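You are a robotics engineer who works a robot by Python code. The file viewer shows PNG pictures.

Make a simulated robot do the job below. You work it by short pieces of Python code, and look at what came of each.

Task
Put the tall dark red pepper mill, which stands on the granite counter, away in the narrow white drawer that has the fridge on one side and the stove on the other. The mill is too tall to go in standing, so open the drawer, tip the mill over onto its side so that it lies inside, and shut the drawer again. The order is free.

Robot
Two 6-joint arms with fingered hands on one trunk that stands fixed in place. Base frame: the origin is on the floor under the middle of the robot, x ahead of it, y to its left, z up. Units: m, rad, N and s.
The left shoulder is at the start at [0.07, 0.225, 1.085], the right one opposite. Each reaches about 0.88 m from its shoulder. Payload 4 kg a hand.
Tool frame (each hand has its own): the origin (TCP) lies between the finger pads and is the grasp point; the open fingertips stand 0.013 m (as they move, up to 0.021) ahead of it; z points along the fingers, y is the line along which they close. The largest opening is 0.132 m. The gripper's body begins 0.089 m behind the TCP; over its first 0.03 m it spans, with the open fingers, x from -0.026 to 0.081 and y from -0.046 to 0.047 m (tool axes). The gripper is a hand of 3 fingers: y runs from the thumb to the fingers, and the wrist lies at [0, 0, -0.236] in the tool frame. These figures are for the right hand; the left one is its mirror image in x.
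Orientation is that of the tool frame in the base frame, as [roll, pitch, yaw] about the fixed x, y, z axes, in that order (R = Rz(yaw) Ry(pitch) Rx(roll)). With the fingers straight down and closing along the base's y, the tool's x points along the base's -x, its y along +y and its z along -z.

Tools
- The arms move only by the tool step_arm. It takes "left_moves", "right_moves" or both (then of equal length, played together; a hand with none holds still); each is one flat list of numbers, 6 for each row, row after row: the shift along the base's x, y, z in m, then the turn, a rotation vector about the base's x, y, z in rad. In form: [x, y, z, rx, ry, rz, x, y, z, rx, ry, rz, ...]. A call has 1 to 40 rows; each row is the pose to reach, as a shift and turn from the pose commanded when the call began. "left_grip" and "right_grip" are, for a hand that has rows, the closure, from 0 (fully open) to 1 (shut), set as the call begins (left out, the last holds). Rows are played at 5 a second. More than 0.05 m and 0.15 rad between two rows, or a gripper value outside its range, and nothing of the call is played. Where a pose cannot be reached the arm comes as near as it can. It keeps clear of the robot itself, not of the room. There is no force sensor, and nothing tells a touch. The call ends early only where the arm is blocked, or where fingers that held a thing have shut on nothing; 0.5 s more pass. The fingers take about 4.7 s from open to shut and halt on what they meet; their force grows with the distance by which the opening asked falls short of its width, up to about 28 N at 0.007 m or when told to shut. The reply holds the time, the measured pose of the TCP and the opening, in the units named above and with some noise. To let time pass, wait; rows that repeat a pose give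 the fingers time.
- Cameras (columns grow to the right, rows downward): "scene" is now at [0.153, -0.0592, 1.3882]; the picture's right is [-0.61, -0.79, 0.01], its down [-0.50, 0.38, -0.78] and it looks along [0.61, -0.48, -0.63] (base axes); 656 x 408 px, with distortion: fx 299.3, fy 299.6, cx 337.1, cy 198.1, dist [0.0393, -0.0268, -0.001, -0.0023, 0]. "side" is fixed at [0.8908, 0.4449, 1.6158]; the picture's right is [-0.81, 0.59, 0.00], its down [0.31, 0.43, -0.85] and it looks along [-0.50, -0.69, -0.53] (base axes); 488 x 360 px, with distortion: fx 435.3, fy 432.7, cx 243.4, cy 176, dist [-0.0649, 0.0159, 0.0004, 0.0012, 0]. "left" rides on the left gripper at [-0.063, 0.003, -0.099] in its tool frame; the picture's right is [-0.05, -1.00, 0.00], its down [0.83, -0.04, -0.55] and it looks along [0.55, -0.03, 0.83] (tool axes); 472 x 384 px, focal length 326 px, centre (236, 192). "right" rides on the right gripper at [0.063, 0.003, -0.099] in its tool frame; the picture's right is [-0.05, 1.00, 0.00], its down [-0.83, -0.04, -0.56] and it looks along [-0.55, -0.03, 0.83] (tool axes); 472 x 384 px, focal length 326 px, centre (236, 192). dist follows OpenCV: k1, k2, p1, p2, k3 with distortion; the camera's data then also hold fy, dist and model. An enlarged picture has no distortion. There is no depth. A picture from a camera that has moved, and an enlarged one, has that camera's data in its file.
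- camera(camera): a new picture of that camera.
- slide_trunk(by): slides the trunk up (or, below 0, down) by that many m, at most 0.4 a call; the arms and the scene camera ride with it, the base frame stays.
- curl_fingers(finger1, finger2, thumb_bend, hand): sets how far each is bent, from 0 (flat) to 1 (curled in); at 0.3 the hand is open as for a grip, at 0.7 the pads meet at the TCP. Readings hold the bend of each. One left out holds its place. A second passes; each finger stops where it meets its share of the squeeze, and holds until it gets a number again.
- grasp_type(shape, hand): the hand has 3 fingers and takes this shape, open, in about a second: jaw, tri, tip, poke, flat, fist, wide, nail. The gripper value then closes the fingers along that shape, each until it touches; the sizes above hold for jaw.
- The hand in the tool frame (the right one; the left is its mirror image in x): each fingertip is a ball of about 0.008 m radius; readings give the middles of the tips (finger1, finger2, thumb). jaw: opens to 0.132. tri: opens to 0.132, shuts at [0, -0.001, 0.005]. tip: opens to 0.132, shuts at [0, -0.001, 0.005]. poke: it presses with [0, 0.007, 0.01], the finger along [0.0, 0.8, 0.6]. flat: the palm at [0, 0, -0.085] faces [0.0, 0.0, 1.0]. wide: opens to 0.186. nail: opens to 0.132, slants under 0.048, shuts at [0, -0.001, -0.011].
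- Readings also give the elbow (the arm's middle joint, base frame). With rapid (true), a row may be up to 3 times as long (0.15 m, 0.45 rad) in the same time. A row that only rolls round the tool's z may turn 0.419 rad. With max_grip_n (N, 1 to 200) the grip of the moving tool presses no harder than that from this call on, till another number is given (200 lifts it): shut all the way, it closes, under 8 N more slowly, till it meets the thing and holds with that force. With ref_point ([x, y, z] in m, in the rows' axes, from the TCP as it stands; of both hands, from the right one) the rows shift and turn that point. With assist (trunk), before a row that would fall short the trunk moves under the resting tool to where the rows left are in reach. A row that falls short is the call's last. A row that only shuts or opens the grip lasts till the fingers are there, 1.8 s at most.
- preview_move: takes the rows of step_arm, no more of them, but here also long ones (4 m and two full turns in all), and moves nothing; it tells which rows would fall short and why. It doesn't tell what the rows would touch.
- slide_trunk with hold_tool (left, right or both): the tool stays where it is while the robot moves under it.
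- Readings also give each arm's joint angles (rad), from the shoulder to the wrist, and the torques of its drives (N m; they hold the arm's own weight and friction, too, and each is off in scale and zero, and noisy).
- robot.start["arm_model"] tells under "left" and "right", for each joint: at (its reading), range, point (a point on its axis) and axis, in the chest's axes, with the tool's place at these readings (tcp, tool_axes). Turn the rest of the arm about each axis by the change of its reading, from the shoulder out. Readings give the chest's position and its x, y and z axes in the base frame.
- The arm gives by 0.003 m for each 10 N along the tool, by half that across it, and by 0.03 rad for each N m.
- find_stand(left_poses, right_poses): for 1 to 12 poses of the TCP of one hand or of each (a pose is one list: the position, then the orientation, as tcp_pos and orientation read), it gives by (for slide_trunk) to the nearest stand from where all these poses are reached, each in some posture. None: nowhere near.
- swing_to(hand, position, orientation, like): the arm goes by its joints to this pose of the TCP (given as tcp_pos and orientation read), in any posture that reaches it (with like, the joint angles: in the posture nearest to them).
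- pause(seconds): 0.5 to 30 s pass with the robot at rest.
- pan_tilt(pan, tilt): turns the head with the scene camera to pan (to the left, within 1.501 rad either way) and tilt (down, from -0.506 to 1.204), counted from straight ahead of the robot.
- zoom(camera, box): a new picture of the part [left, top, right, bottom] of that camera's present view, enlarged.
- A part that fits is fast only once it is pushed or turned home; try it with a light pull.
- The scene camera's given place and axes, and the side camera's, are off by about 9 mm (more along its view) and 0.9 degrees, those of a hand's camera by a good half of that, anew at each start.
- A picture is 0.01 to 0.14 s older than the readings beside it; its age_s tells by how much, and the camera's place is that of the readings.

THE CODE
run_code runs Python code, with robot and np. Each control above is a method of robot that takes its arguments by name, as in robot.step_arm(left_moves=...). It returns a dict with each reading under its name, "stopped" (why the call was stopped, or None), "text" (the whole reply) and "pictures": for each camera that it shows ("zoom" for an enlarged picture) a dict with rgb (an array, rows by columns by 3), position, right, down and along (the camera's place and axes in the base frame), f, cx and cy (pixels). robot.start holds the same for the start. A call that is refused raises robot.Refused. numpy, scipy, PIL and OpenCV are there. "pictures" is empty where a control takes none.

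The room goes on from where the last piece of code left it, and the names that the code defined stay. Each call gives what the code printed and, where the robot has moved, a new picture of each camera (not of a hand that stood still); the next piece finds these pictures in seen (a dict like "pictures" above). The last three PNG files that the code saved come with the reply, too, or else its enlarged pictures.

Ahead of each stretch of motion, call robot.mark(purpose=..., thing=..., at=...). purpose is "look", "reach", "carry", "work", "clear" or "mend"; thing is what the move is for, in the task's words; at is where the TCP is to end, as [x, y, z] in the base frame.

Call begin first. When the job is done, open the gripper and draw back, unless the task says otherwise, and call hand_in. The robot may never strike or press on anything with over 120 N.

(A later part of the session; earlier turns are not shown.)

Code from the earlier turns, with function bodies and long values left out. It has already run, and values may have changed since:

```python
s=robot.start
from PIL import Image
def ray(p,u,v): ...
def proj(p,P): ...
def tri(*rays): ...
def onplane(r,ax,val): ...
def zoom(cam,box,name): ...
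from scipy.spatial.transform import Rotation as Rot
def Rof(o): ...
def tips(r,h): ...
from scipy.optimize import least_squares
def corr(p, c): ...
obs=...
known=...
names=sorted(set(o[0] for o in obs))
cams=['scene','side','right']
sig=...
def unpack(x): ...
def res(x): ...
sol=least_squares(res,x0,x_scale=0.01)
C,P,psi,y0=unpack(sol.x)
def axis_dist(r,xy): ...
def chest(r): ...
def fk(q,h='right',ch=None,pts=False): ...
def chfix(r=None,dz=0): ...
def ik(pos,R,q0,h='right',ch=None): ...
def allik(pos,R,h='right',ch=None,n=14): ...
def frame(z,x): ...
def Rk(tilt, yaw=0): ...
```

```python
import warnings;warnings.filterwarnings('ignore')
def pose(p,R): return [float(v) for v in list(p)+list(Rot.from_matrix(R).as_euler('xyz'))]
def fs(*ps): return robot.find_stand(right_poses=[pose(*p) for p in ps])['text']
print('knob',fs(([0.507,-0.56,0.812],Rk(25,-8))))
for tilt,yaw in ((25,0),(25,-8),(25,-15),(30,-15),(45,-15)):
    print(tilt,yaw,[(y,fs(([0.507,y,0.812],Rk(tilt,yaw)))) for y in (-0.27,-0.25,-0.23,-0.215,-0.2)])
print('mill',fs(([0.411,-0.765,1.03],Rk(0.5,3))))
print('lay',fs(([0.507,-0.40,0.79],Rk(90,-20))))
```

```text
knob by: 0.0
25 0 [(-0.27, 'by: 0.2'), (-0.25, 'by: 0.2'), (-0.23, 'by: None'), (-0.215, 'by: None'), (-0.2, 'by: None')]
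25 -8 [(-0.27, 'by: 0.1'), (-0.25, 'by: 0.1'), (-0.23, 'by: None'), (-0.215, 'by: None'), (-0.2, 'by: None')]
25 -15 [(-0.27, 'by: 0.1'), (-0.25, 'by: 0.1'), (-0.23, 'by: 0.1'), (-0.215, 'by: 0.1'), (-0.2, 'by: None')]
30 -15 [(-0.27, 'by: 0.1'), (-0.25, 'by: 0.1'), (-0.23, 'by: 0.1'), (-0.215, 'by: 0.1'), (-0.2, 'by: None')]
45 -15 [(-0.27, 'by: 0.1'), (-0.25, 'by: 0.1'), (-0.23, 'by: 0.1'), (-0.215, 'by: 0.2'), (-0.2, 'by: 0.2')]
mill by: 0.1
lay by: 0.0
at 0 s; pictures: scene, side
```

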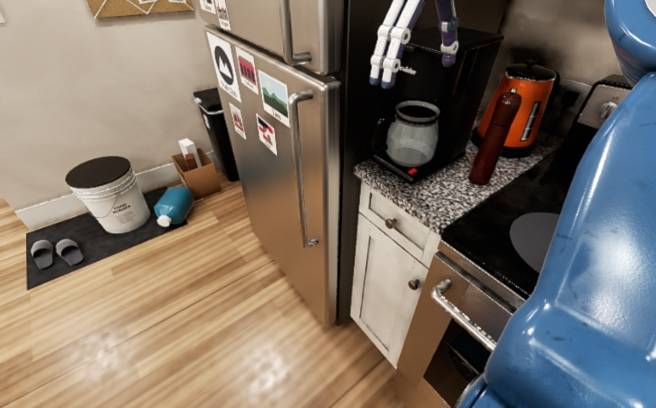

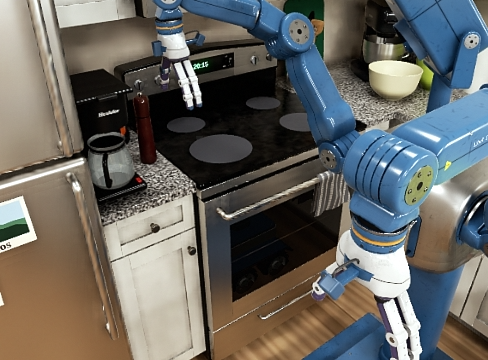

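```python
from scipy.interpolate import CubicSpline, PchipInterpolator
from scipy.spatial.transform import RotationSpline, Slerp
last=s
def cur(r=None):
    r=r or last
    return np.array(r['right_tcp_pos']),Rof(r['right_orientation'])
def plan(wps,start=None,dp=0.035,da=0.12,ramp=3):
    p0,R0=start or cur()
    Ps=np.array([p0]+[np.array(w[0],float) for w in wps]);Rs=Rot.from_matrix([R0]+[w[1] for w in wps])
    seg=[max(np.linalg.norm(Ps[i+1]-Ps[i])/dp,(Rs[i+1]*Rs[i].inv()).magnitude()/da,1e-3) for i in range(len(Ps)-1)]
    u=np.r_[0,np.cumsum(seg)]
    fp=PchipInterpolator(u,Ps); rv=(Rs*Rs[0].inv()).as_rotvec(); fr=PchipInterpolator(u,rv)
    uu=np.linspace(0,u[-1],600);PP=fp(uu);RR=Rot.from_rotvec(fr(uu))
    c=np.r_[0,np.cumsum(np.maximum(np.linalg.norm(np.diff(PP,axis=0),axis=1)/dp,(RR[1:]*RR[:-1].inv()).magnitude()/da)+1e-9)]
    n=1
    while True:
        v=np.array([min(1,(i+1)/(ramp+0.0),(n-i)/(ramp+0.0)) for i in range(n)])
        if v.sum()>=c[-1]: break
        n+=1
    us=np.interp(np.cumsum(v)/v.sum()*c[-1],c,uu)
    rows=np.c_[fp(us)-p0,fr(us)]
    return rows,[(p0+r[:3],Rot.from_rotvec(r[3:]).as_matrix()@R0) for r in rows]
def flat(rows): return [float(x) for x in np.ravel(rows)]
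def jpath(poses,q=None,ch=None,show=True):
    q=np.array(q if q is not None else last['right_joint angles']);ch=ch or chfix(last);out=[]
    for p_,R_ in poses:
        q,e=ik(p_,R_,q,ch=ch);out.append((q,e))
        if show: print(np.round(p_,3),np.round(q,2),round(e,4),'wrist',np.round(p_-0.236*R_[:,2],2),'elbow',np.round(fk(q,ch=ch,pts=True)[2][3],2))
    return out
def go(rows,**k):
    global last
    last=robot.step_arm(right_moves=flat(rows),**k);rep();return last
def rep():
    r=last
    print('stopped',r['stopped'],'t',r['time_s']);
    for k in ('right_tcp_pos','right_orientation','right_width','right_bend','right_fingertips','right_joint angles','right_joint torques','chest position','chest axes'): print(' ',k,r.get(k))
RK=Rk(25,-4);KN=np.array([0.507,-0.558,0.812])
pre=KN-0.09*RK[:,2]
rows,ps=plan([(pre,RK)])
jpath(ps);print(len(rows))
print(robot.preview_move(right_moves=flat(rows))['text'])
```

```text
[ 0.438 -0.455  1.242] [ 2.97  0.46  0.    1.03 -0.51 -1.94 -1.86] 0.0054 wrist [ 0.45 -0.45  1.48] elbow [ 0.18 -0.37  1.36]
[ 0.441 -0.456  1.224] [ 2.97  0.46  0.    1.11 -0.55 -1.89 -1.89] 0.0035 wrist [ 0.47 -0.44  1.46] elbow [ 0.18 -0.37  1.36]
[ 0.446 -0.458  1.197] [ 2.96  0.45  0.    1.22 -0.6  -1.83 -1.94] 0.0 wrist [ 0.48 -0.43  1.43] elbow [ 0.18 -0.37  1.36]
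[ 0.451 -0.459  1.17 ] [ 2.94  0.44  0.    1.29 -0.65 -1.77 -1.98] 0.0 wrist [ 0.5  -0.41  1.4 ] elbow [ 0.18 -0.36  1.36]
[ 0.456 -0.461  1.144] [ 2.9   0.43  0.    1.37 -0.7  -1.71 -2.02] 0.0 wrist [ 0.51 -0.4   1.36] elbow [ 0.19 -0.36  1.36]
[ 0.461 -0.462  1.117] [ 2.86  0.41  0.    1.44 -0.75 -1.65 -2.06] 0.0 wrist [ 0.52 -0.38  1.33] elbow [ 0.21 -0.35  1.36]
[ 0.467 -0.463  1.09 ] [ 2.82  0.39  0.    1.5  -0.81 -1.59 -2.09] 0.0 wrist [ 0.53 -0.37  1.3 ] elbow [ 0.22 -0.35  1.36]
[ 0.472 -0.465  1.064] [ 2.77  0.36  0.    1.56 -0.86 -1.52 -2.11] 0.0 wrist [ 0.54 -0.35  1.26] elbow [ 0.23 -0.34  1.35]
[ 0.477 -0.466  1.037] [ 2.71  0.33  0.    1.61 -0.92 -1.46 -2.12] 0.0 wrist [ 0.54 -0.34  1.22] elbow [ 0.25 -0.33  1.35]
[ 0.482 -0.468  1.01 ] [ 2.65  0.3   0.    1.65 -0.98 -1.4  -2.12] 0.0 wrist [ 0.55 -0.32  1.18] elbow [ 0.27 -0.32  1.34]
[ 0.487 -0.469  0.983] [ 2.58  0.27  0.    1.69 -1.04 -1.35 -2.11] 0.0 wrist [ 0.55 -0.31  1.15] elbow [ 0.29 -0.31  1.33]
[ 0.492 -0.471  0.957] [ 2.51  0.24  0.    1.72 -1.11 -1.3  -2.1 ] 0.0 wrist [ 0.55 -0.3   1.11] elbow [ 0.31 -0.3   1.31]
[ 0.497 -0.472  0.93 ] [ 2.43  0.2   0.    1.74 -1.19 -1.26 -2.08] 0.0 wrist [ 0.55 -0.29  1.07] elbow [ 0.32 -0.29  1.3 ]
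[ 0.502 -0.474  0.903] [ 2.34  0.17  0.    1.75 -1.27 -1.23 -2.05] 0.0 wrist [ 0.54 -0.28  1.03] elbow [ 0.34 -0.28  1.28]
[ 0.508 -0.475  0.877] [ 2.25  0.15  0.    1.75 -1.36 -1.22 -2.02] 0.0 wrist [ 0.54 -0.27  0.99] elbow [ 0.36 -0.27  1.26]
[ 0.511 -0.476  0.859] [ 2.19  0.13  0.    1.74 -1.42 -1.22 -2.01] 0.0 wrist [ 0.53 -0.27  0.96] elbow [ 0.37 -0.27  1.24]
[ 0.513 -0.477  0.85 ] [ 2.16  0.12  0.    1.74 -1.45 -1.22 -2.  ] 0.0 wrist [ 0.53 -0.26  0.95] elbow [ 0.38 -0.27  1.23]
17
every row is in reach
right fingertips at the last pose, as now bent (base frame): [[0.437, -0.482, 0.858], [0.438, -0.472, 0.836], [0.586, -0.486, 0.848]]
at 0 s; pictures: scene, side
```

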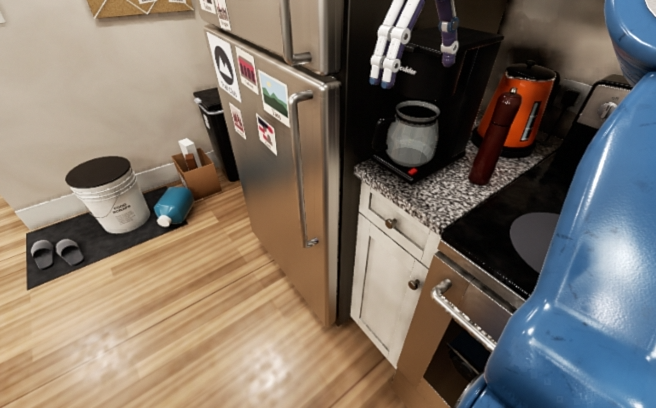

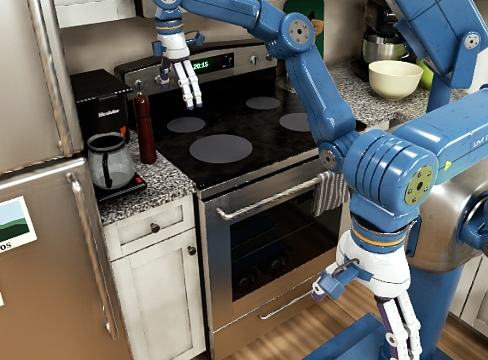

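```python
robot.mark(purpose='reach',thing='knob of the narrow white drawer',at=[0.507,-0.558,0.812])
go(rows,right_grip=0.5)
print(last['text'])
```

```text
stopped None t 4.5
  right_tcp_pos [0.512, -0.4765, 0.851]
  right_orientation [-3.133, -1.127, -1.645]
  right_width 0.0659
  right_bend [0.5, 0.5, 0.5]
  right_fingertips [[0.0123, 0.0412, 0.0047], [-0.0116, 0.0412, 0.0051], [-0.0004, -0.0413, 0.0041]]
  right_joint angles [2.166, 0.131, 0.0, 1.749, -1.461, -1.211, -1.991]
  right_joint torques [13.34, -1.31, -0.59, -4.41, -0.47, -0.85, 0.06]
  chest position [0.0203, -0.0004, 1.0845]
  chest axes [[0.9998, -0.0003, -0.0191], [0.0003, 1.0, 0.0], [0.0191, 0.0, 0.9998]]
time_s: 4.5
left_tcp_pos: [0.5474, 0.2245, 1.1559]
left_orientation: [3.141, -0.005, -3.141]
left_width: 0.1317
left_shape: jaw
left_bend: [0.3, 0.3, 0.3]
left_fingertips: [[-0.011, 0.074, 0.0044], [0.012, 0.0739, 0.0047], [-0.0002, -0.075, 0.0038]]
left_joint angles: [2.812, 0.0, 0.0, 1.264, 0.0, -1.531, 1.571]
left_joint torques: [13.02, -0.31, 0.43, -5.3, -0.09, -0.04, 0.03]
left_elbow: [0.201, 0.2264, 1.3765]
right_tcp_pos: [0.512, -0.4765, 0.851]
right_orientation: [-3.133, -1.127, -1.645]
right_width: 0.0659
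right_shape: jaw
right_bend: [0.5, 0.5, 0.5]
right_fingertips: [[0.0123, 0.0412, 0.0047], [-0.0116, 0.0412, 0.0051], [-0.0004, -0.0413, 0.0041]]
right_joint angles: [2.166, 0.131, 0.0, 1.749, -1.461, -1.211, -1.991]
right_joint torques: [13.34, -1.31, -0.59, -4.41, -0.47, -0.85, 0.06]
right_elbow: [0.3499, -0.2663, 1.2381]
right joints allow a turn about the tool's z of: [5.061, -0.873]
trunk travel left (down, up): [-0.618, 0.222]
chest position: [0.0203, -0.0004, 1.0845]
chest axes: [[0.9998, -0.0003, -0.0191], [0.0003, 1.0, 0.0], [0.0191, 0.0, 0.9998]]
head pan, tilt: [-0.661, 0.668]
at 5 s; pictures: scene, right, side
```

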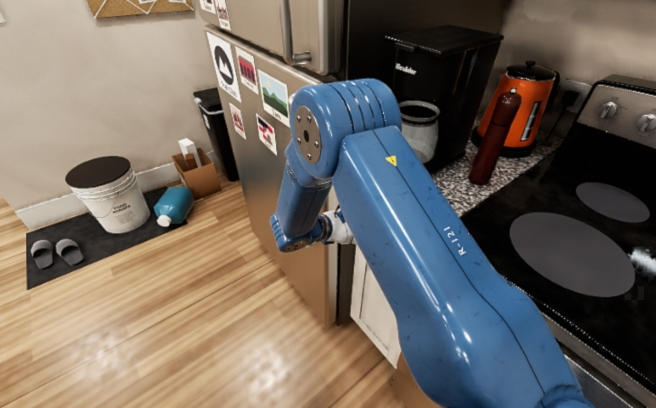

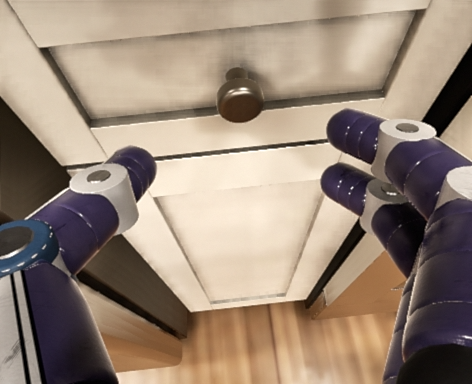

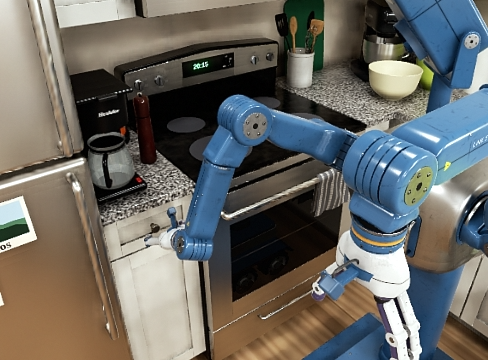

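```python
r1=last;h1=seen['right']
f1=zoom('right',[190,45,290,135],'f1')
f2=zoom('side',[120,200,200,260],'f2')
im=Image.fromarray(h1['rgb']).resize((1416,1152),Image.LANCZOS);im.save('f3.png')
F1=corr(f1,C['right']);H1=corr(h1,C['right'])
print(proj(F1,P['knob']));print({n:proj(H1,P[n])*3+1 for n in ['s1','s2','p1','p2','p3','p4','p5','knob']})
print([proj(corr(f2,C['side']),t) for t in tips(r1,'right')]);print([proj(H1,t)*3+1 for t in tips(r1,'right')])
```

```text
[223.0541 255.5746]
{'s1': array([1105.3967,  404.1337]), 's2': array([337.844 , 481.8552]), 'p1': array([1281.7546,   17.5821]), 'p2': array([1158.597 ,  289.5483]), 'p3': array([122.1368, 134.682 ]), 'p4': array([260.8762, 380.5335]), 'p5': array([428.078 , 592.5728]), 'knob': array([711.9205, 315.7309])}
[array([337.028 , 133.3136]), array([349.6655, 179.2835]), array([184.658 , 216.8267])]
[array([1057.1332,  387.9547]), array([1030.0791,  555.5714]), array([388.9189, 518.7121])]
at 5 s; pictures: f1.png, f2.png, f3.png
```

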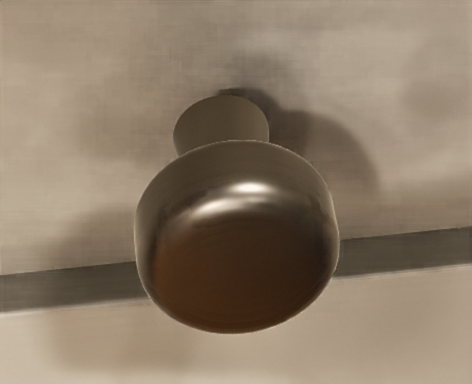

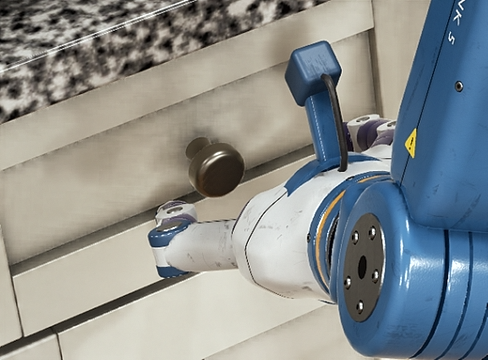

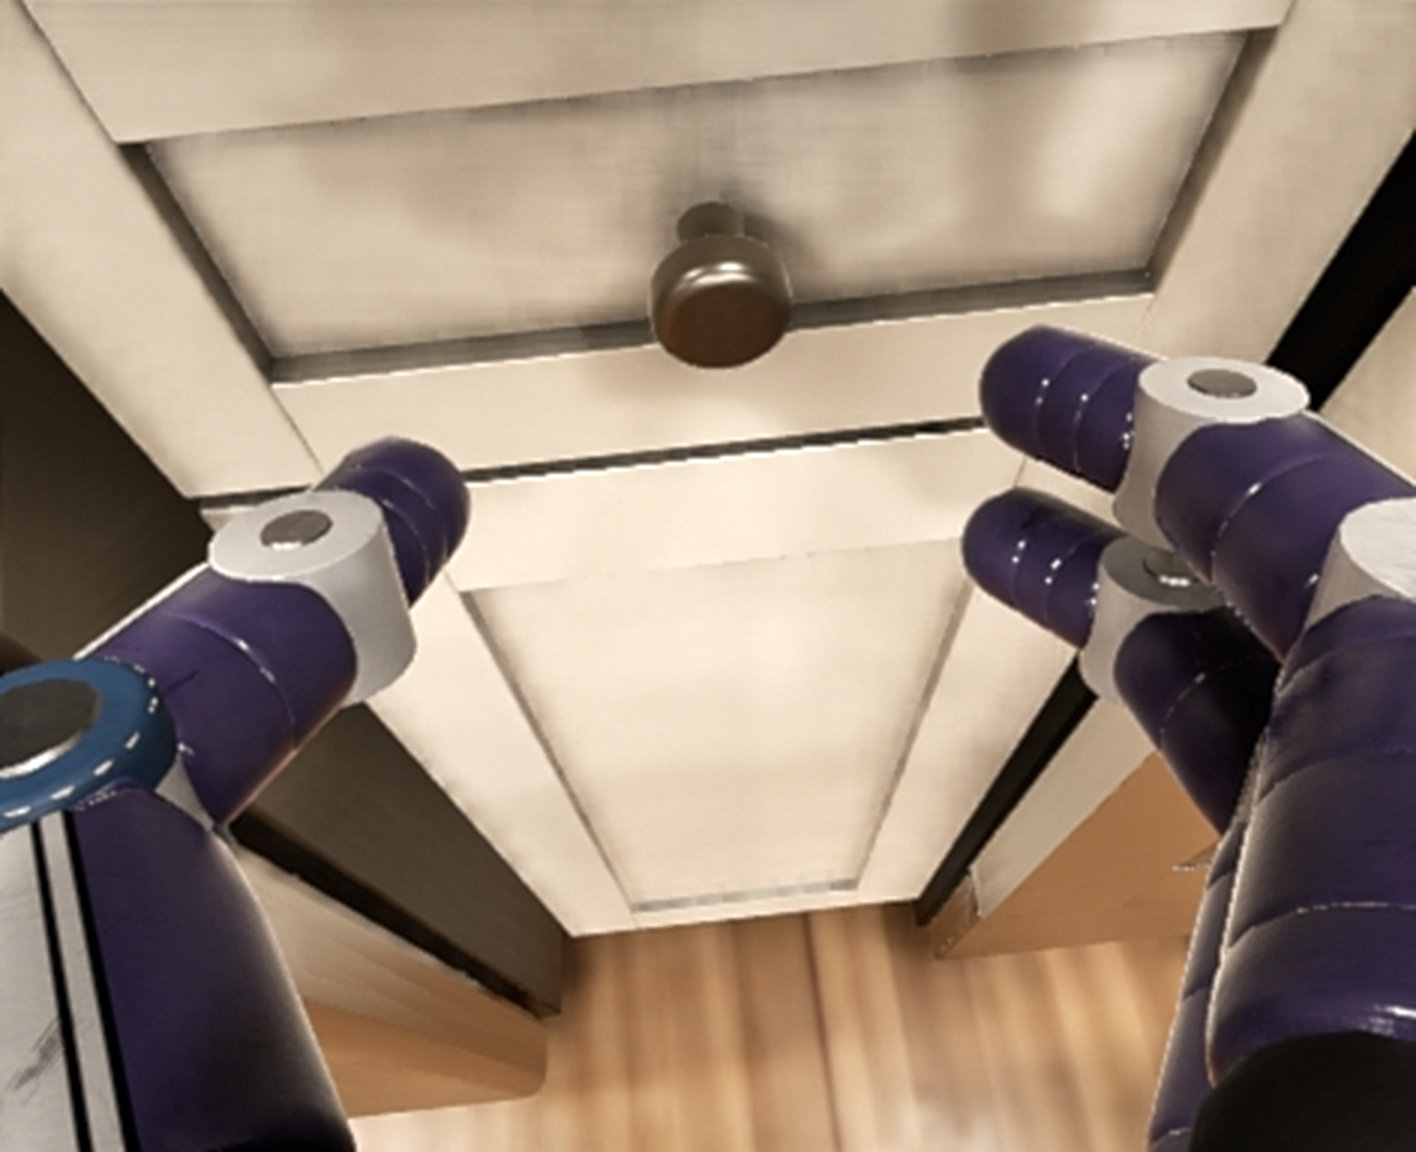

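```python
k3=lambda u,v:((u-1)/3,(v-1)/3)
obs=[o for o in obs if not (o[0]=='p4' and o[1]=='side' and False)]
obs+=[('knob','right',f1,(240,262),4),('p1','right',h1,k3(1280,24),0.8),('p2','right',h1,k3(1154,292),0.8),('p3','right',h1,k3(117,143),0.8),('p4','right',h1,k3(270,384),0.8),('p5','right',h1,k3(459,592),0.8)]
t1=tips(r1,'right')
known+=[(t1[0],'right',h1,k3(1045,390),3),(t1[1],'right',h1,k3(1020,548),3),(t1[2],'right',h1,k3(403,502),3)]
def res(x):
    C,P,psi,y0=unpack(x);r=[]
    for c in cams: r+=list(C[c]/sig[c])
    for n,c,p,uv,sg in obs: r+=list((proj(corr(p,C[c]),P[n])-uv)/sg)
    for X,c,p,uv,sg in known: r+=list((proj(corr(p,C[c]),X)-uv)/sg)
    r.append((P['mat'][2]-0.004)/0.004); r.append(P['plank'][2]/0.002)
    for n in ['s1','s2','p1','p2','p3','p4','p5']: r.append((P[n][1]-y0-psi*(P[n][0]-0.5))/0.001)
    for a,b in [('s1','s2'),('p1','p3'),('p2','p4')]: r.append((P[a][2]-P[b][2])/0.001)
    for a,b in [('s1','p1'),('s2','p3'),('p2','p1'),('p4','p3')]: r.append((P[a][0]-P[b][0])/0.001)
    return np.array(r)
sol=least_squares(res,sol.x,x_scale=0.01)
C,P,psi,y0=unpack(sol.x)
print(sol.cost,psi,y0)
for c in cams: print(c,C[c])
for n in names: print(n,P[n])
F1=corr(f1,C['right']);H1=corr(h1,C['right'])
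print('panel depth',onplane(ray(H1,*k3(275,358)),2,P['p4'][2]),onplane(ray(H1,*k3(1146,272)),2,P['p2'][2]))
print('knob rim',onplane(ray(F1,135,230),2,P['knob'][2]),onplane(ray(F1,340,230),2,P['knob'][2]))
print('head back top',onplane(ray(F1,236,140),2,P['knob'][2]+0.015),'stem back top',onplane(ray(F1,222,96),2,P['knob'][2]+0.007))
print(np.round(sol.fun,1))
```

```text
11.604281240537462 -0.0011060726032646588 -0.5727975129213189
scene [ 0.012   0.0018  0.001  -0.0141  0.0105 -0.0022]
side [ 0.0015 -0.0017 -0.0017  0.0145 -0.0066  0.0066]
right [-0.0021  0.0046 -0.0079 -0.0078  0.0039  0.0014]
cap [ 1.8103 -0.0784  0.0768]
dknob [ 0.3898 -0.5477  0.6643]
knob [ 0.505  -0.5461  0.8134]
lid [2.0758 0.0968 0.3666]
mat [ 1.7941 -0.1967  0.0041]
nut [ 0.4114 -0.7623  1.1578]
p1 [ 0.3998 -0.5725  0.8455]
p2 [ 0.4    -0.5729  0.7809]
p3 [ 0.6109 -0.573   0.8455]
p4 [ 0.6111 -0.5729  0.7812]
p5 [ 0.5942 -0.5728  0.6777]
plank [1.6699 0.2413 0.    ]
s1 [ 0.3996 -0.5727  0.74  ]
s2 [ 0.6112 -0.5729  0.74  ]
sw [ 0.5111 -0.6116  0.957 ]
wbox [ 2.1519 -0.4008  0.3614]
panel depth [ 0.6111 -0.5813  0.7812] [ 0.4    -0.5797  0.7809]
knob rim [ 0.5188 -0.5542  0.8134] [ 0.4905 -0.55    0.8134]
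head back top [ 0.5042 -0.5527  0.8284] stem back top [ 0.5046 -0.5714  0.8204]
[ 2.   0.3  0.1 -1.3  1.  -0.2  0.3 -0.3 -0.2  1.3 -0.6  0.6 -0.6  1.3
 -1.3 -1.2  0.6  0.2 -0.1 -0.  -0.1 -0.1 -0.1 -0.1 -0.  -0.1  0.2  0.5
  0.1  0.4  0.4  0.8  0.1  0.9 -0.1 -0.2 -0.1 -0.2  0.   0.4  0.5  0.1
  0.  -0.  -0.2 -0.1  0.1  0.  -0.2 -0.2  0.3  0.1 -0.1 -0.   0.2  0.1
 -0.1  0.2 -0.1 -0.4 -0.2 -0.1 -0.1  0.   0.3  0.4  0.1 -0.3  0.2 -0.1
  0.1 -0.5 -0.5  0.1 -0.5 -0.3  0.1 -0.3 -0.3  0.2 -0.1 -0.1 -0.3  0.1
 -0.1 -0.3  0.   0.3 -0.2 -0.1 -0.1  0.1  0.3 -0.  -0.1  0.1  0.3  0.1
  0.1 -0.1  0.3  0.1  0.4 -0.4 -0.   0.   0.3 -0.   0.3  0.1  0.   0.4
  0.1 -0.6  0.   0.  -0.6  0.9  0.   0.  -0.   0.1  0.2 -0.2 -0.1 -0.
  0.1 -0.   0.  -0.3 -0.2  0.3  0.3  0.2]
at 5 s; pictures: none, as the robot has not moved
```

```python
KN=np.array([0.505,-0.559,0.8095])
robot.mark(purpose='reach',thing='knob of the narrow white drawer',at=KN.tolist())
last=robot.slide_trunk(by=0.21,hold_tool='right');rep();print(last['trunk travel left (down, up)'])
p0,R0=cur()
rv=Rot.from_matrix(RK@R0.T).as_rotvec()
rows=[np.r_[KN-p0,rv]]+[np.r_[KN+[0,d,0]-p0,rv] for d in (0.1,0.2,0.28,0.30,0.31,0.32,0.33,0.34,0.35,0.36)]
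print(robot.preview_move(right_moves=flat(rows))['text'])
```

```text
stopped None t 8.0
  right_tcp_pos [0.5124, -0.4768, 0.8491]
  right_orientation [3.14, -1.129, -1.64]
  right_width 0.0659
  right_bend [0.5, 0.5, 0.5]
  right_fingertips [[0.0123, 0.0412, 0.0047], [-0.0116, 0.0412, 0.0051], [-0.0004, -0.0413, 0.0041]]
  right_joint angles [1.545, 0.087, 0.0, 1.257, -1.459, -1.138, -1.868]
  right_joint torques [15.07, -0.99, 1.6, -4.38, -0.17, -0.74, 0.23]
  chest position [0.0242, -0.0009, 1.2947]
  chest axes [[0.9998, -0.0002, -0.0191], [0.0002, 1.0, 0.0001], [0.0191, -0.0001, 0.9998]]
[-0.828, 0.012]
right hand would fall short: row 10, 11 (row 10: the arm would meet the robot's body; short by 0.009 m and 0.0 rad; no clear posture reaches the last pose from here; it does with the tool turned by [0.262, -0.017, 0.0] rad about the base axes; with assist the robot looks for a place from which the rows are in reach)
right fingertips at the last pose, as now bent (base frame): [[0.463, -0.206, 0.819], [0.463, -0.196, 0.797], [0.546, -0.205, 0.809]]
at 8 s; pictures: scene, left, side
```

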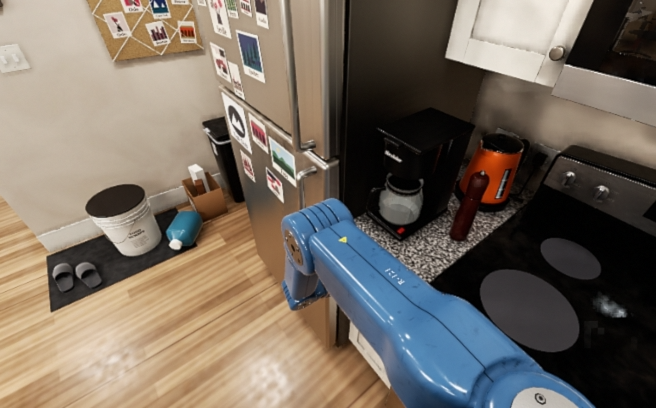

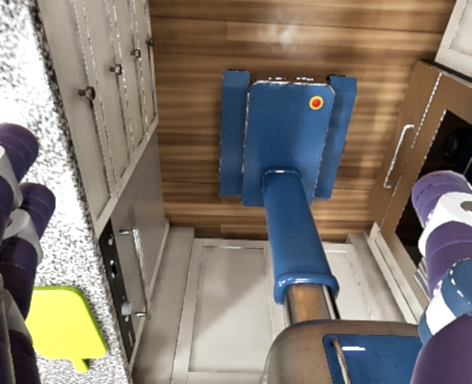

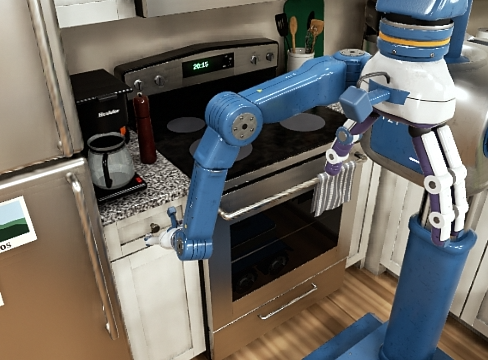

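```python
sc2=seen['scene']
rows,ps=plan([(KN,RK)],dp=0.025,ramp=3)
go(rows,right_grip=0.58)
print(tips(last,'right'))
```

```text
stopped None t 9.7
  right_tcp_pos [0.505, -0.5542, 0.8131]
  right_orientation [-3.139, -1.144, -1.639]
  right_width 0.0552
  right_bend [0.53, 0.54, 0.53]
  right_fingertips [[0.0118, 0.0356, 0.0051], [-0.0116, 0.0347, 0.0052], [0.0003, -0.036, 0.0041]]
  right_joint angles [1.388, 0.23, 0.0, 1.047, -1.56, -1.068, -1.932]
  right_joint torques [13.63, 5.37, 0.82, -4.63, -0.56, -1.07, 0.25]
  chest position [0.0235, 0.0032, 1.2945]
  chest axes [[0.9998, -0.0002, -0.0186], [0.0001, 1.0, -0.0029], [0.0186, 0.0029, 0.9998]]
[[ 0.4688 -0.5614  0.8217]
 [ 0.4704 -0.5518  0.8004]
 [ 0.5407 -0.5604  0.8117]]
at 10 s; pictures: scene, right, left, side
```

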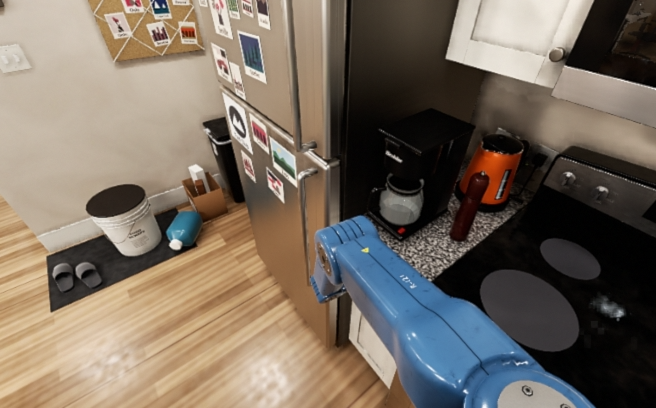

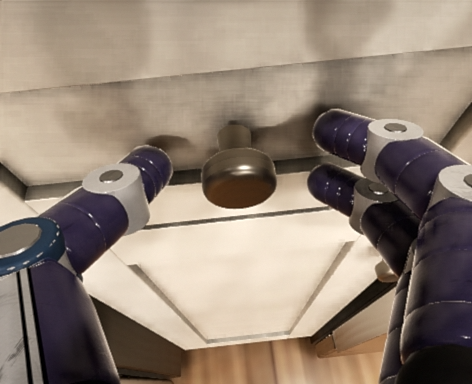

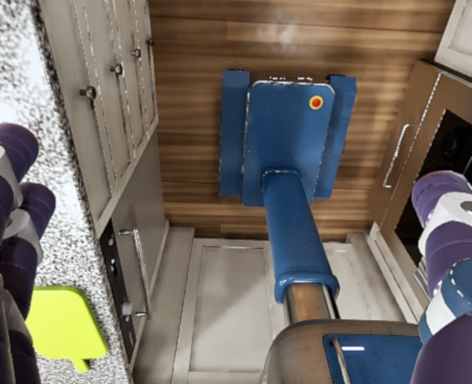

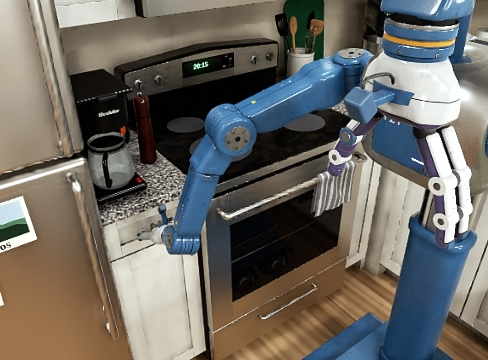

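```python
r=robot.camera(camera='right');print(r['text'])
h2=r['pictures']['right'];H2=corr(h2,C['right'])
print(h2['position'],seen['right']['position'])
g1=zoom('right',[120,80,380,240],'g1');G1=corr(g1,C['right'])
print(proj(G1,P['knob']),proj(H2,P['p4']),proj(H2,P['p5']))
g2=zoom('side',[120,200,200,260],'g2')
```

```text
taken
[ 0.5058 -0.49    0.9106] [ 0.5058 -0.49    0.9106]
[221.7759 239.582 ] [ 24.1579 196.5787] [127.5223 263.0736]
at 10 s; pictures: g1.png, g2.png
```

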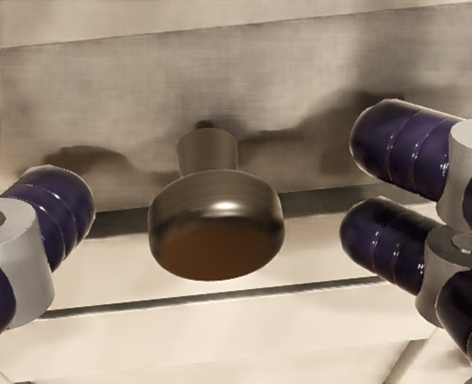

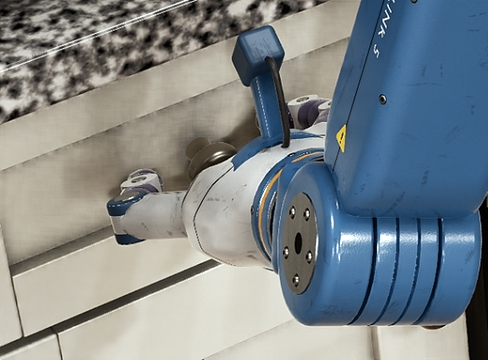

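```python
sh=np.array([0,0.0055,0.002,0,0,0])
go([sh,sh,sh,sh,sh,sh],right_grip=1.0)
cmd=KN+sh[:3]
print(cmd,tips(last,'right'))
```

```text
stopped None t 11.4
  right_tcp_pos [0.5035, -0.5529, 0.8126]
  right_orientation [3.139, -1.14, -1.644]
  right_width 0.0277
  right_bend [0.57, 0.67, 0.61]
  right_fingertips [[0.0115, 0.0291, 0.005], [-0.0113, 0.0136, 0.0041], [0.0004, -0.0229, 0.004]]
  right_joint angles [1.393, 0.227, 0.0, 1.056, -1.548, -1.075, -1.93]
  right_joint torques [15.23, 2.02, 1.83, -6.1, -1.03, -0.88, 0.03]
  chest position [0.025, -0.0002, 1.2947]
  chest axes [[0.9998, -0.0002, -0.0188], [0.0001, 1.0, -0.0005], [0.0188, 0.0005, 0.9998]]
[ 0.505  -0.5535  0.8115] [[ 0.4738 -0.56    0.821 ]
 [ 0.49   -0.5509  0.8006]
 [ 0.526  -0.5584  0.8113]]
at 11 s; pictures: scene, right, side
```

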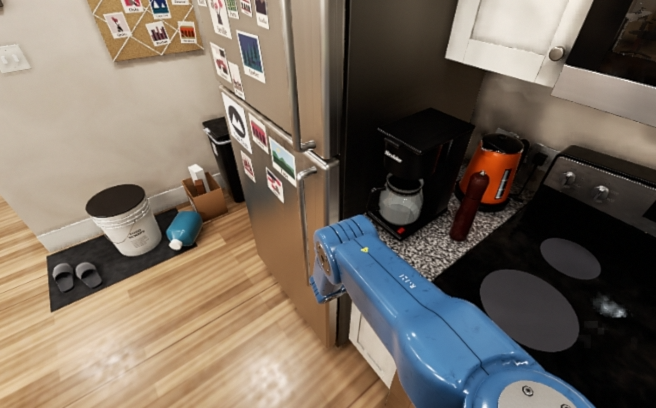

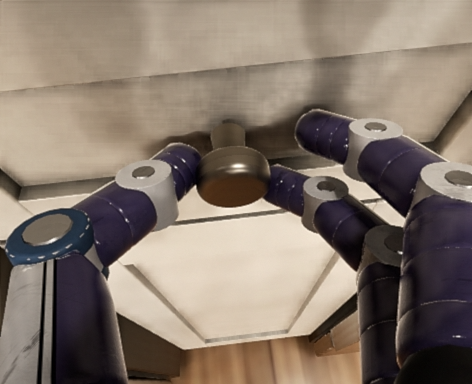

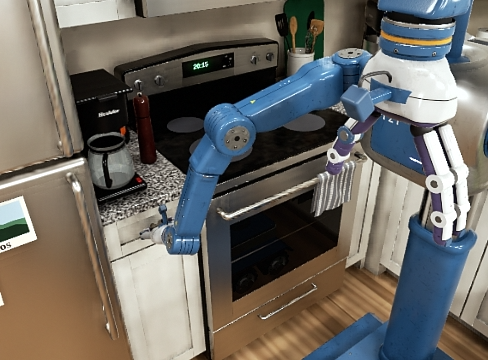

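```python
RK2=Rk(19,-4)
rv=Rot.from_matrix(RK2@RK.T).as_rotvec()
print(robot.preview_move(right_moves=flat([np.r_[0,d,0,rv] for d in (0.02,0.1,0.2,0.28,0.30,0.31,0.32,0.33,0.34,0.35)]))['text'])
robot.mark(purpose='work',thing='narrow white drawer (pull it open)',at=[0.505,-0.233,0.812])
go([np.r_[0,d,0,rv*f] for d,f in ((0.001,0.35),(0.003,0.7),(0.007,1),(0.013,1),(0.021,1),(0.03,1))],right_grip=1.0)
cmd=cmd+[0,0.03,0]
print(tips(last,'right'))
```

```text
right hand would fall short: row 8, 9, 10 (row 8: the arm is stretched; short by 0.005 m and 0.0 rad; no clear posture reaches the last pose from here; it does with the tool turned by [0.524, -0.035, 0.0] rad about the base axes; with assist the robot looks for a place from which the rows are in reach)
right fingertips at the last pose, as now bent (base frame): [[0.475, -0.21, 0.822], [0.491, -0.203, 0.799], [0.527, -0.209, 0.811]]
stopped None t 13.0
  right_tcp_pos [0.5076, -0.527, 0.8125]
  right_orientation [3.128, -1.237, -1.627]
  right_width 0.018
  right_bend [0.7, 0.69, 0.64]
  right_fingertips [[0.0118, 0.0096, 0.0008], [-0.0121, 0.0106, 0.005], [-0.0003, -0.0154, 0.0005]]
  right_joint angles [1.326, 0.15, 0.0, 0.984, -1.52, -1.196, -1.918]
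  right_joint torques [12.69, 1.26, -0.28, -3.35, 1.11, -2.55, 0.32]
  chest position [0.0273, -0.0007, 1.2942]
  chest axes [[0.9998, -0.0001, -0.0211], [0.0001, 1.0, 0.0007], [0.0211, -0.0007, 0.9998]]
[[ 0.4978 -0.531   0.8234]
 [ 0.4969 -0.527   0.7995]
 [ 0.5229 -0.5284  0.812 ]]
at 13 s; pictures: scene, right, side
```

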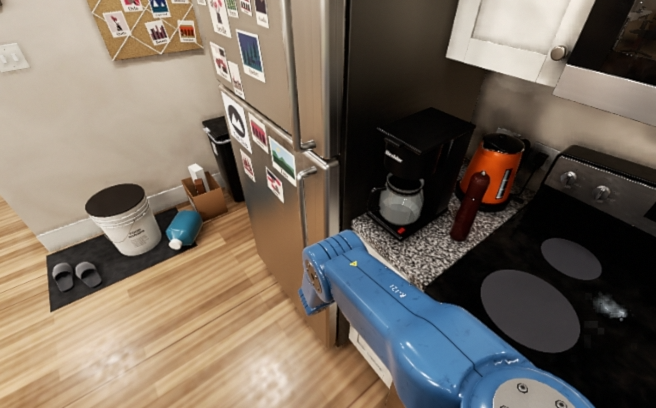

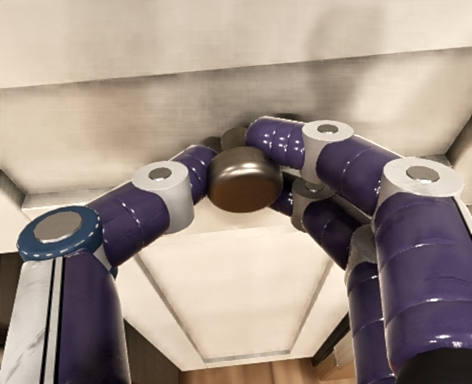

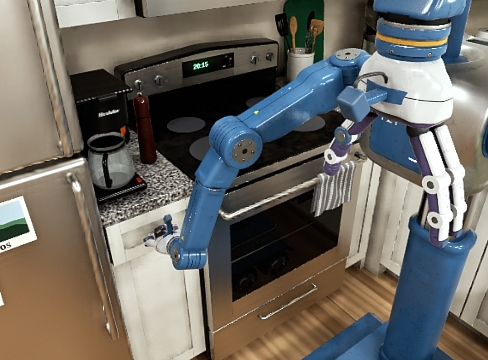

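```python
RK3=Rk(22,-4)
tgt=cmd+[0.002,0.24,0]
rows,ps=plan([(tgt,RK3)],start=(cmd,RK2),dp=0.026,ramp=4)
print(len(rows))
go(rows);cmd=tgt
print(cmd,tips(last,'right'))
```

```text
13
stopped None t 15.9
  right_tcp_pos [0.5086, -0.2862, 0.8109]
  right_orientation [-3.141, -1.197, -1.64]
  right_width 0.0174
  right_bend [0.71, 0.69, 0.64]
  right_fingertips [[0.0118, 0.0096, 0.0008], [-0.0121, 0.0106, 0.005], [0.0001, -0.0153, 0.0029]]
  right_joint angles [1.3, -0.297, 0.0, 0.887, -1.145, -1.431, -1.927]
  right_joint torques [11.76, -3.45, 0.57, -4.09, 0.79, -1.01, 0.09]
  chest position [0.0245, 0.0009, 1.2952]
  chest axes [[0.9998, -0.0001, -0.0195], [0.0001, 1.0, 0.0002], [0.0195, -0.0002, 0.9998]]
[ 0.507  -0.2835  0.8115] [[ 0.4987 -0.2906  0.8216]
 [ 0.498  -0.2857  0.7978]
 [ 0.5237 -0.29    0.8099]]
at 16 s; pictures: scene, right, side
```

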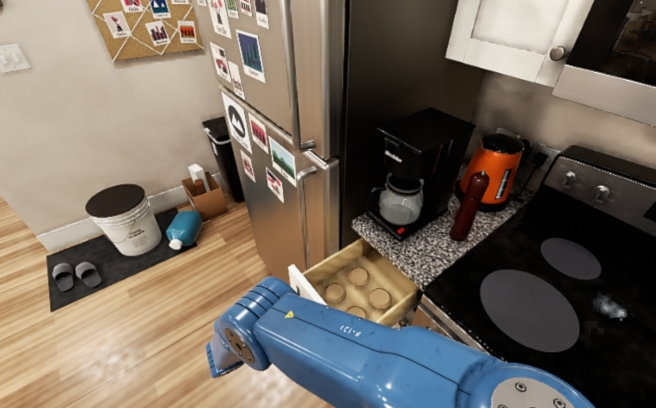

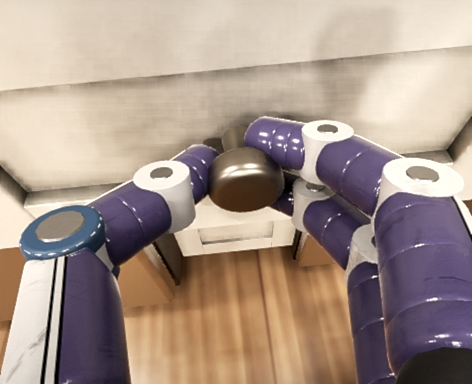

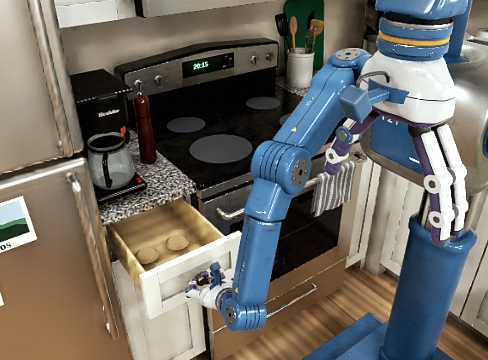

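```python
r2=last
i1=zoom('scene',[275,225,435,335],'i1')
i2=zoom('side',[95,185,255,320],'i2')
```

```text
at 16 s; pictures: i1.png, i2.png
```

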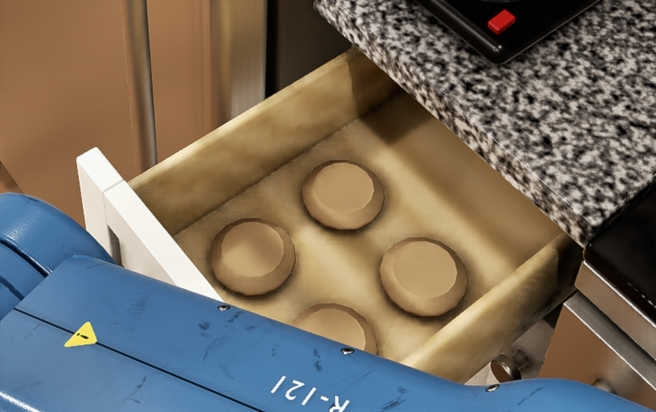

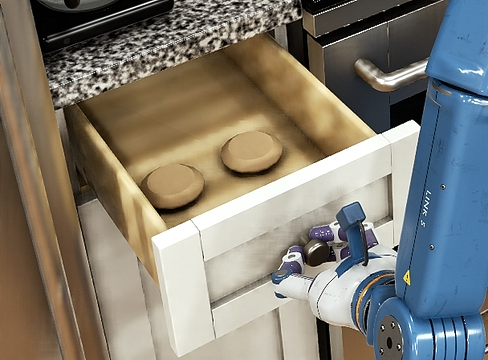

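```python
I1,I2=corr(i1,C['scene']),corr(i2,C['side'])
print('coaster A top (fridge, back)',tri(ray(I1,343,187),ray(I2,173,181)))
print('coaster B top (stove, back)',tri(ray(I1,425,268),ray(I2,252,147)))
print('front top corner outer',tri(ray(I1,77,157),ray(I2,160,250)),'inner',tri(ray(I1,96,147),ray(I2,152,238)))
print('front other corner',onplane(ray(I2,412,121),2,0.886),onplane(ray(I2,420,127),2,0.886))
j1=zoom('scene',[315,255,405,325],'j1')
j2=zoom('side',[125,220,205,280],'j2')
```

```text
coaster A top (fridge, back) (array([ 0.5594, -0.505 ,  0.7733]), [0.0007953875002584528, 0.0007953875002581946])
coaster B top (stove, back) (array([ 0.4596, -0.5065,  0.7718]), [0.0008984888319324638, 0.0008984888319323637])
front top corner outer (array([ 0.6513, -0.3031,  0.8821]), [8.542025243434484e-05, 8.542025243438393e-05]) inner (array([ 0.6508, -0.3202,  0.8826]), [0.0005690325061746852, 0.0005690325061747046])
front other corner [ 0.3645 -0.3155  0.886 ] [ 0.3636 -0.3026  0.886 ]
at 16 s; pictures: j1.png, j2.png
```

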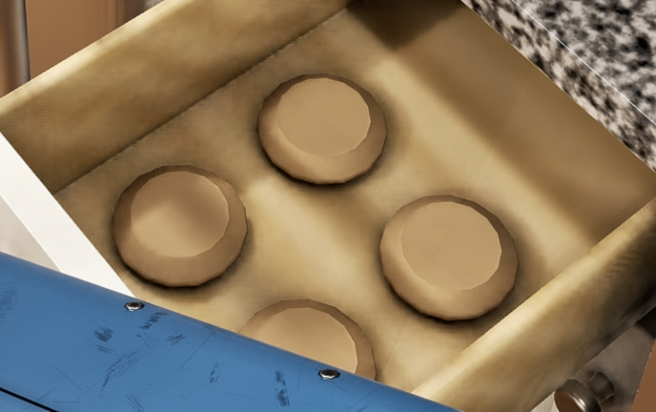

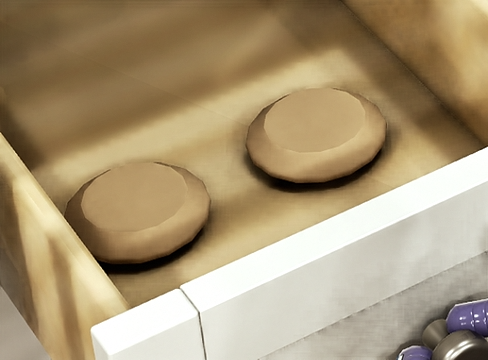

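```python
J1,J2=corr(j1,C['scene']),corr(j2,C['side'])
print('A top',tri(ray(J1,323,116),ray(J2,135,197)));print('B top',tri(ray(J1,451,246),ray(J2,315,120)))
print('A eq',tri(ray(J1,321.5,128.5),ray(J2,137.5,212)));print('B eq',tri(ray(J1,448.5,257),ray(J2,316,135)))
for n,c,l,r_ in (('A',(321.5,128.5),(258,128),(386,130)),('B',(448.5,257),(380,252),(517,262)),('C',(180,226),(113,226),(247,226)),('D',(305,364),(235,360),(375,366))):
    print(n,onplane(ray(J1,*c),2,0.763),np.linalg.norm(onplane(ray(J1,*l),2,0.763)-onplane(ray(J1,*r_),2,0.763)))
# lines along y: intersect in the x-z plane
def xz(ra,rb):
    (o1,d1),(o2,d2)=ra,rb
    t=np.linalg.solve(np.array([[d1[0],-d2[0]],[d1[2],-d2[2]]]),(o2-o1)[[0,2]]);return (o1+t[0]*d1)[[0,2]]
print('fridge-side wall top outer',xz(ray(I1,240,115),ray(I2,105,175)))
for x in (0.625,0.63,0.635): print('floor at fridge wall',x,onplane(ray(J1,200,100),0,x),onplane(ray(J1,60,190),0,x))
for x in (0.375,0.38,0.385): print('floor at stove wall',x,onplane(ray(I2,275,103),0,x))
for z in (0.85,0.86,0.87): print('top',z,onplane(ray(I1,240,115),2,z),onplane(ray(I2,320,80),2,z),onplane(ray(I2,122,170),2,z),onplane(ray(I1,480,298),2,z))
for z in (0.75,0.755,0.76): print('floor',z,onplane(ray(J1,200,100),2,z),onplane(ray(J2,410,70),2,z))
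k1=zoom('side',[100,205,160,275],'k1');k2=zoom('side',[165,190,245,255],'k2');k3_=zoom('scene',[285,232,375,300],'k3')
```

```text
A top (array([ 0.56  , -0.5066,  0.7739]), [0.0005103882222291431, 0.0005103882222289891])
B top (array([ 0.4594, -0.5067,  0.7731]), [0.0008127211473912132, 0.0008127211473912111])
A eq (array([ 0.5597, -0.5063,  0.7637]), [0.0010351809332495177, 0.0010351809332494037])
B eq (array([ 0.4595, -0.5067,  0.763 ]), [0.00109196943194919, 0.001091969431949052])
A [ 0.5593 -0.5057  0.763 ] 0.07142314912945555
B [ 0.4588 -0.5056  0.763 ] 0.0715555682945599
C [ 0.559  -0.4053  0.763 ] 0.07104026844570369
D [ 0.46   -0.4069  0.763 ] 0.0696639610281525
fridge-side wall top outer [0.637  0.8366]
floor at fridge wall 0.625 [ 0.625  -0.4718  0.746 ] [ 0.625  -0.3735  0.7463]
floor at fridge wall 0.63 [ 0.63   -0.4761  0.7371] [ 0.63   -0.3767  0.7374]
floor at fridge wall 0.635 [ 0.635  -0.4803  0.7281] [ 0.635  -0.38    0.7284]
floor at stove wall 0.375 [ 0.375  -0.6072  0.7344]
floor at stove wall 0.38 [ 0.38  -0.597  0.743]
floor at stove wall 0.385 [ 0.385  -0.5867  0.7515]
top 0.85 [ 0.6284 -0.4442  0.85  ] [ 0.3799 -0.4764  0.85  ] [ 0.6242 -0.4644  0.85  ] [ 0.3887 -0.4803  0.85  ]
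top 0.86 [ 0.6219 -0.4392  0.86  ] [ 0.3865 -0.4644  0.86  ] [ 0.6277 -0.4525  0.86  ] [ 0.3855 -0.4748  0.86  ]
top 0.87 [ 0.6155 -0.4341  0.87  ] [ 0.3931 -0.4524  0.87  ] [ 0.6311 -0.4407  0.87  ] [ 0.3823 -0.4693  0.87  ]
floor 0.75 [ 0.6228 -0.47    0.75  ] [ 0.386  -0.5405  0.75  ]
floor 0.755 [ 0.62   -0.4676  0.755 ] [ 0.3889 -0.5349  0.755 ]
floor 0.76 [ 0.6172 -0.4652  0.76  ] [ 0.3918 -0.5292  0.76  ]
at 16 s; pictures: k1.png, k2.png, k3.png
```

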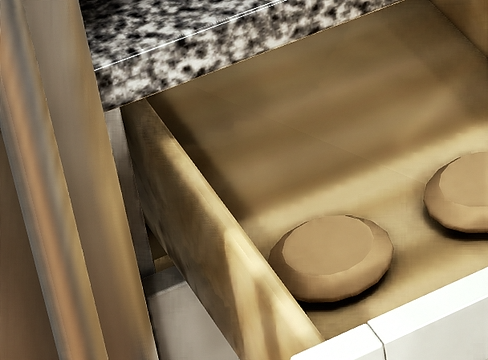

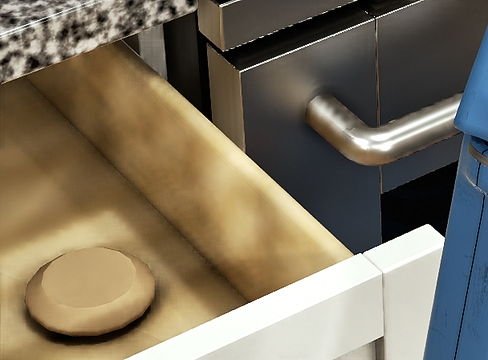

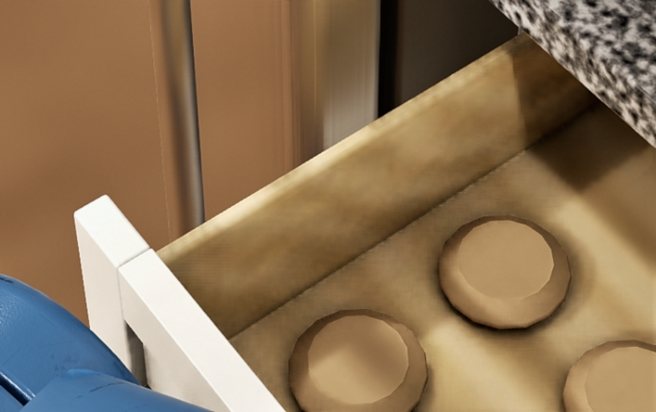

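```python
def Rl(tilt,lean,yaw=0): return Rot.from_rotvec([0,0,np.radians(yaw)]).as_matrix()@Rot.from_rotvec([0,-np.radians(lean),0]).as_matrix()@Rk(tilt)
for dz in (0.05,0.13,0.21):
    ch=chfix(s,dz)
    for tilt in (90,82,78):
      for lean in (0,4):
        o=[]
        for z in (1.0,0.9,0.785):
            q,e=ik(np.array([0.509,-0.40,z]),Rl(tilt,lean),[2.2,0.6,0,1.7,-0.8,-0.6,-2.7],ch=ch);o.append((np.round(q[4:],2).tolist(),round(float(e),4)))
        print(dz,tilt,lean,o)
ch=chfix(s,0.21)
for tilt in (0,-8,-12):
  for yaw in (0,5,10):
    o=[]
    for back,dzz in ((0.10,0),(0,0),(0,0.03)):
        R_=Rk(tilt,yaw);p_=np.array([0.411,-0.763,1.04+dzz])-back*Rk(0,yaw)[:,2]
        q,e=ik(p_,R_,[1.88,0.93,0,1.49,-2.5,-1.51,-1.91],ch=ch);o.append((np.round(q[[1,4,5,6]],2).tolist(),round(float(e),4)))
    print(tilt,yaw,o)
```

```text
0.05 90 0 [([-0.68, -1.05, -3.0], 0.0079), ([-0.74, -0.84, -2.98], 0.0), ([-0.71, -0.57, -3.0], 0.0)]
0.05 90 4 [([-0.73, -1.01, -2.99], 0.0), ([-0.86, -0.78, -2.9], 0.0), ([-0.86, -0.49, -2.89], 0.0)]
0.05 82 0 [([-0.72, -1.03, -2.94], 0.0), ([-0.85, -0.8, -2.83], 0.0), ([-0.92, -0.55, -2.73], 0.0)]
0.05 82 4 [([-0.8, -0.97, -2.88], 0.0), ([-0.97, -0.75, -2.73], 0.0), ([-1.1, -0.49, -2.58], 0.0)]
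0.05 78 0 [([-0.76, -1.01, -2.89], 0.0), ([-0.9, -0.79, -2.75], 0.0), ([-1.01, -0.55, -2.61], 0.0)]
0.05 78 4 [([-0.84, -0.95, -2.82], 0.0), ([-1.02, -0.74, -2.64], 0.0), ([-1.19, -0.5, -2.44], 0.0)]
0.13 90 0 [([-0.74, -0.88, -2.99], 0.0), ([-0.75, -0.65, -2.97], 0.0), ([-0.66, -0.38, -3.0], 0.0084)]
0.13 90 4 [([-0.85, -0.83, -2.91], 0.0), ([-0.9, -0.58, -2.87], 0.0), ([-0.71, -0.31, -2.99], 0.0)]
0.13 82 0 [([-0.83, -0.85, -2.84], 0.0), ([-0.92, -0.63, -2.75], 0.0), ([-0.88, -0.4, -2.72], 0.0)]
0.13 82 4 [([-0.95, -0.8, -2.75], 0.0), ([-1.08, -0.57, -2.61], 0.0), ([-1.13, -0.33, -2.49], 0.0)]
0.13 78 0 [([-0.88, -0.84, -2.77], 0.0), ([-0.99, -0.62, -2.64], 0.0), ([-1.03, -0.41, -2.54], 0.0)]
0.13 78 4 [([-0.99, -0.79, -2.67], 0.0), ([-1.16, -0.57, -2.49], 0.0), ([-1.28, -0.35, -2.29], 0.0)]
0.21 90 0 [([-0.77, -0.69, -2.96], 0.0), ([-0.69, -0.46, -3.0], 0.003), ([-0.58, -0.23, -3.0], 0.0214)]
0.21 90 4 [([-0.91, -0.63, -2.86], 0.0), ([-0.82, -0.39, -2.91], 0.0), ([-0.61, -0.15, -3.0], 0.0133)]
0.21 82 0 [([-0.92, -0.67, -2.76], 0.0), ([-0.92, -0.46, -2.7], 0.0), ([-0.73, -0.29, -2.81], 0.0)]
0.21 82 4 [([-1.07, -0.62, -2.63], 0.0), ([-1.14, -0.39, -2.51], 0.0), ([-1.04, -0.2, -2.51], 0.0)]
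0.21 78 0 [([-0.98, -0.67, -2.66], 0.0), ([-1.04, -0.47, -2.55], 0.0), ([-0.95, -0.31, -2.56], 0.0)]
0.21 78 4 [([-1.14, -0.62, -2.52], 0.0), ([-1.27, -0.41, -2.34], 0.0), ([-1.3, -0.24, -2.21], 0.0)]
0 0 [([0.76, -2.33, -1.71, -1.78], 0.0), ([0.96, -2.53, -1.53, -1.94], 0.0), ([1.06, -2.63, -1.59, -2.06], 0.0)]
0 5 [([0.87, -2.51, -1.76, -1.79], 0.0), ([1.04, -2.7, -1.55, -1.96], 0.0), ([1.18, -2.82, -1.6, -2.12], 0.0)]
0 10 [([1.02, -2.73, -1.82, -1.86], 0.0), ([1.14, -2.86, -1.55, -1.99], 0.0016), ([1.17, -2.86, -1.58, -2.09], 0.0145)]
-8 0 [([0.69, -2.28, -1.78, -1.71], 0.0), ([0.86, -2.47, -1.59, -1.85], 0.0), ([0.95, -2.57, -1.65, -1.94], 0.0)]
-8 5 [([0.77, -2.44, -1.83, -1.69], 0.0), ([0.93, -2.62, -1.61, -1.83], 0.0), ([1.03, -2.74, -1.66, -1.95], 0.0)]
-8 10 [([0.88, -2.63, -1.88, -1.71], 0.0), ([1.0, -2.78, -1.63, -1.83], 0.0), ([1.09, -2.86, -1.66, -1.95], 0.0055)]
-12 0 [([0.66, -2.26, -1.81, -1.69], 0.0), ([0.83, -2.44, -1.62, -1.82], 0.0), ([0.91, -2.54, -1.68, -1.89], 0.0)]
-12 5 [([0.73, -2.41, -1.86, -1.66], 0.0), ([0.88, -2.58, -1.65, -1.79], 0.0), ([0.98, -2.69, -1.7, -1.89], 0.0)]
-12 10 [([0.82, -2.58, -1.92, -1.66], 0.0), ([0.94, -2.73, -1.66, -1.77], 0.0), ([1.06, -2.86, -1.71, -1.9], 0.0001)]
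at 16 s; pictures: none, as the robot has not moved
```

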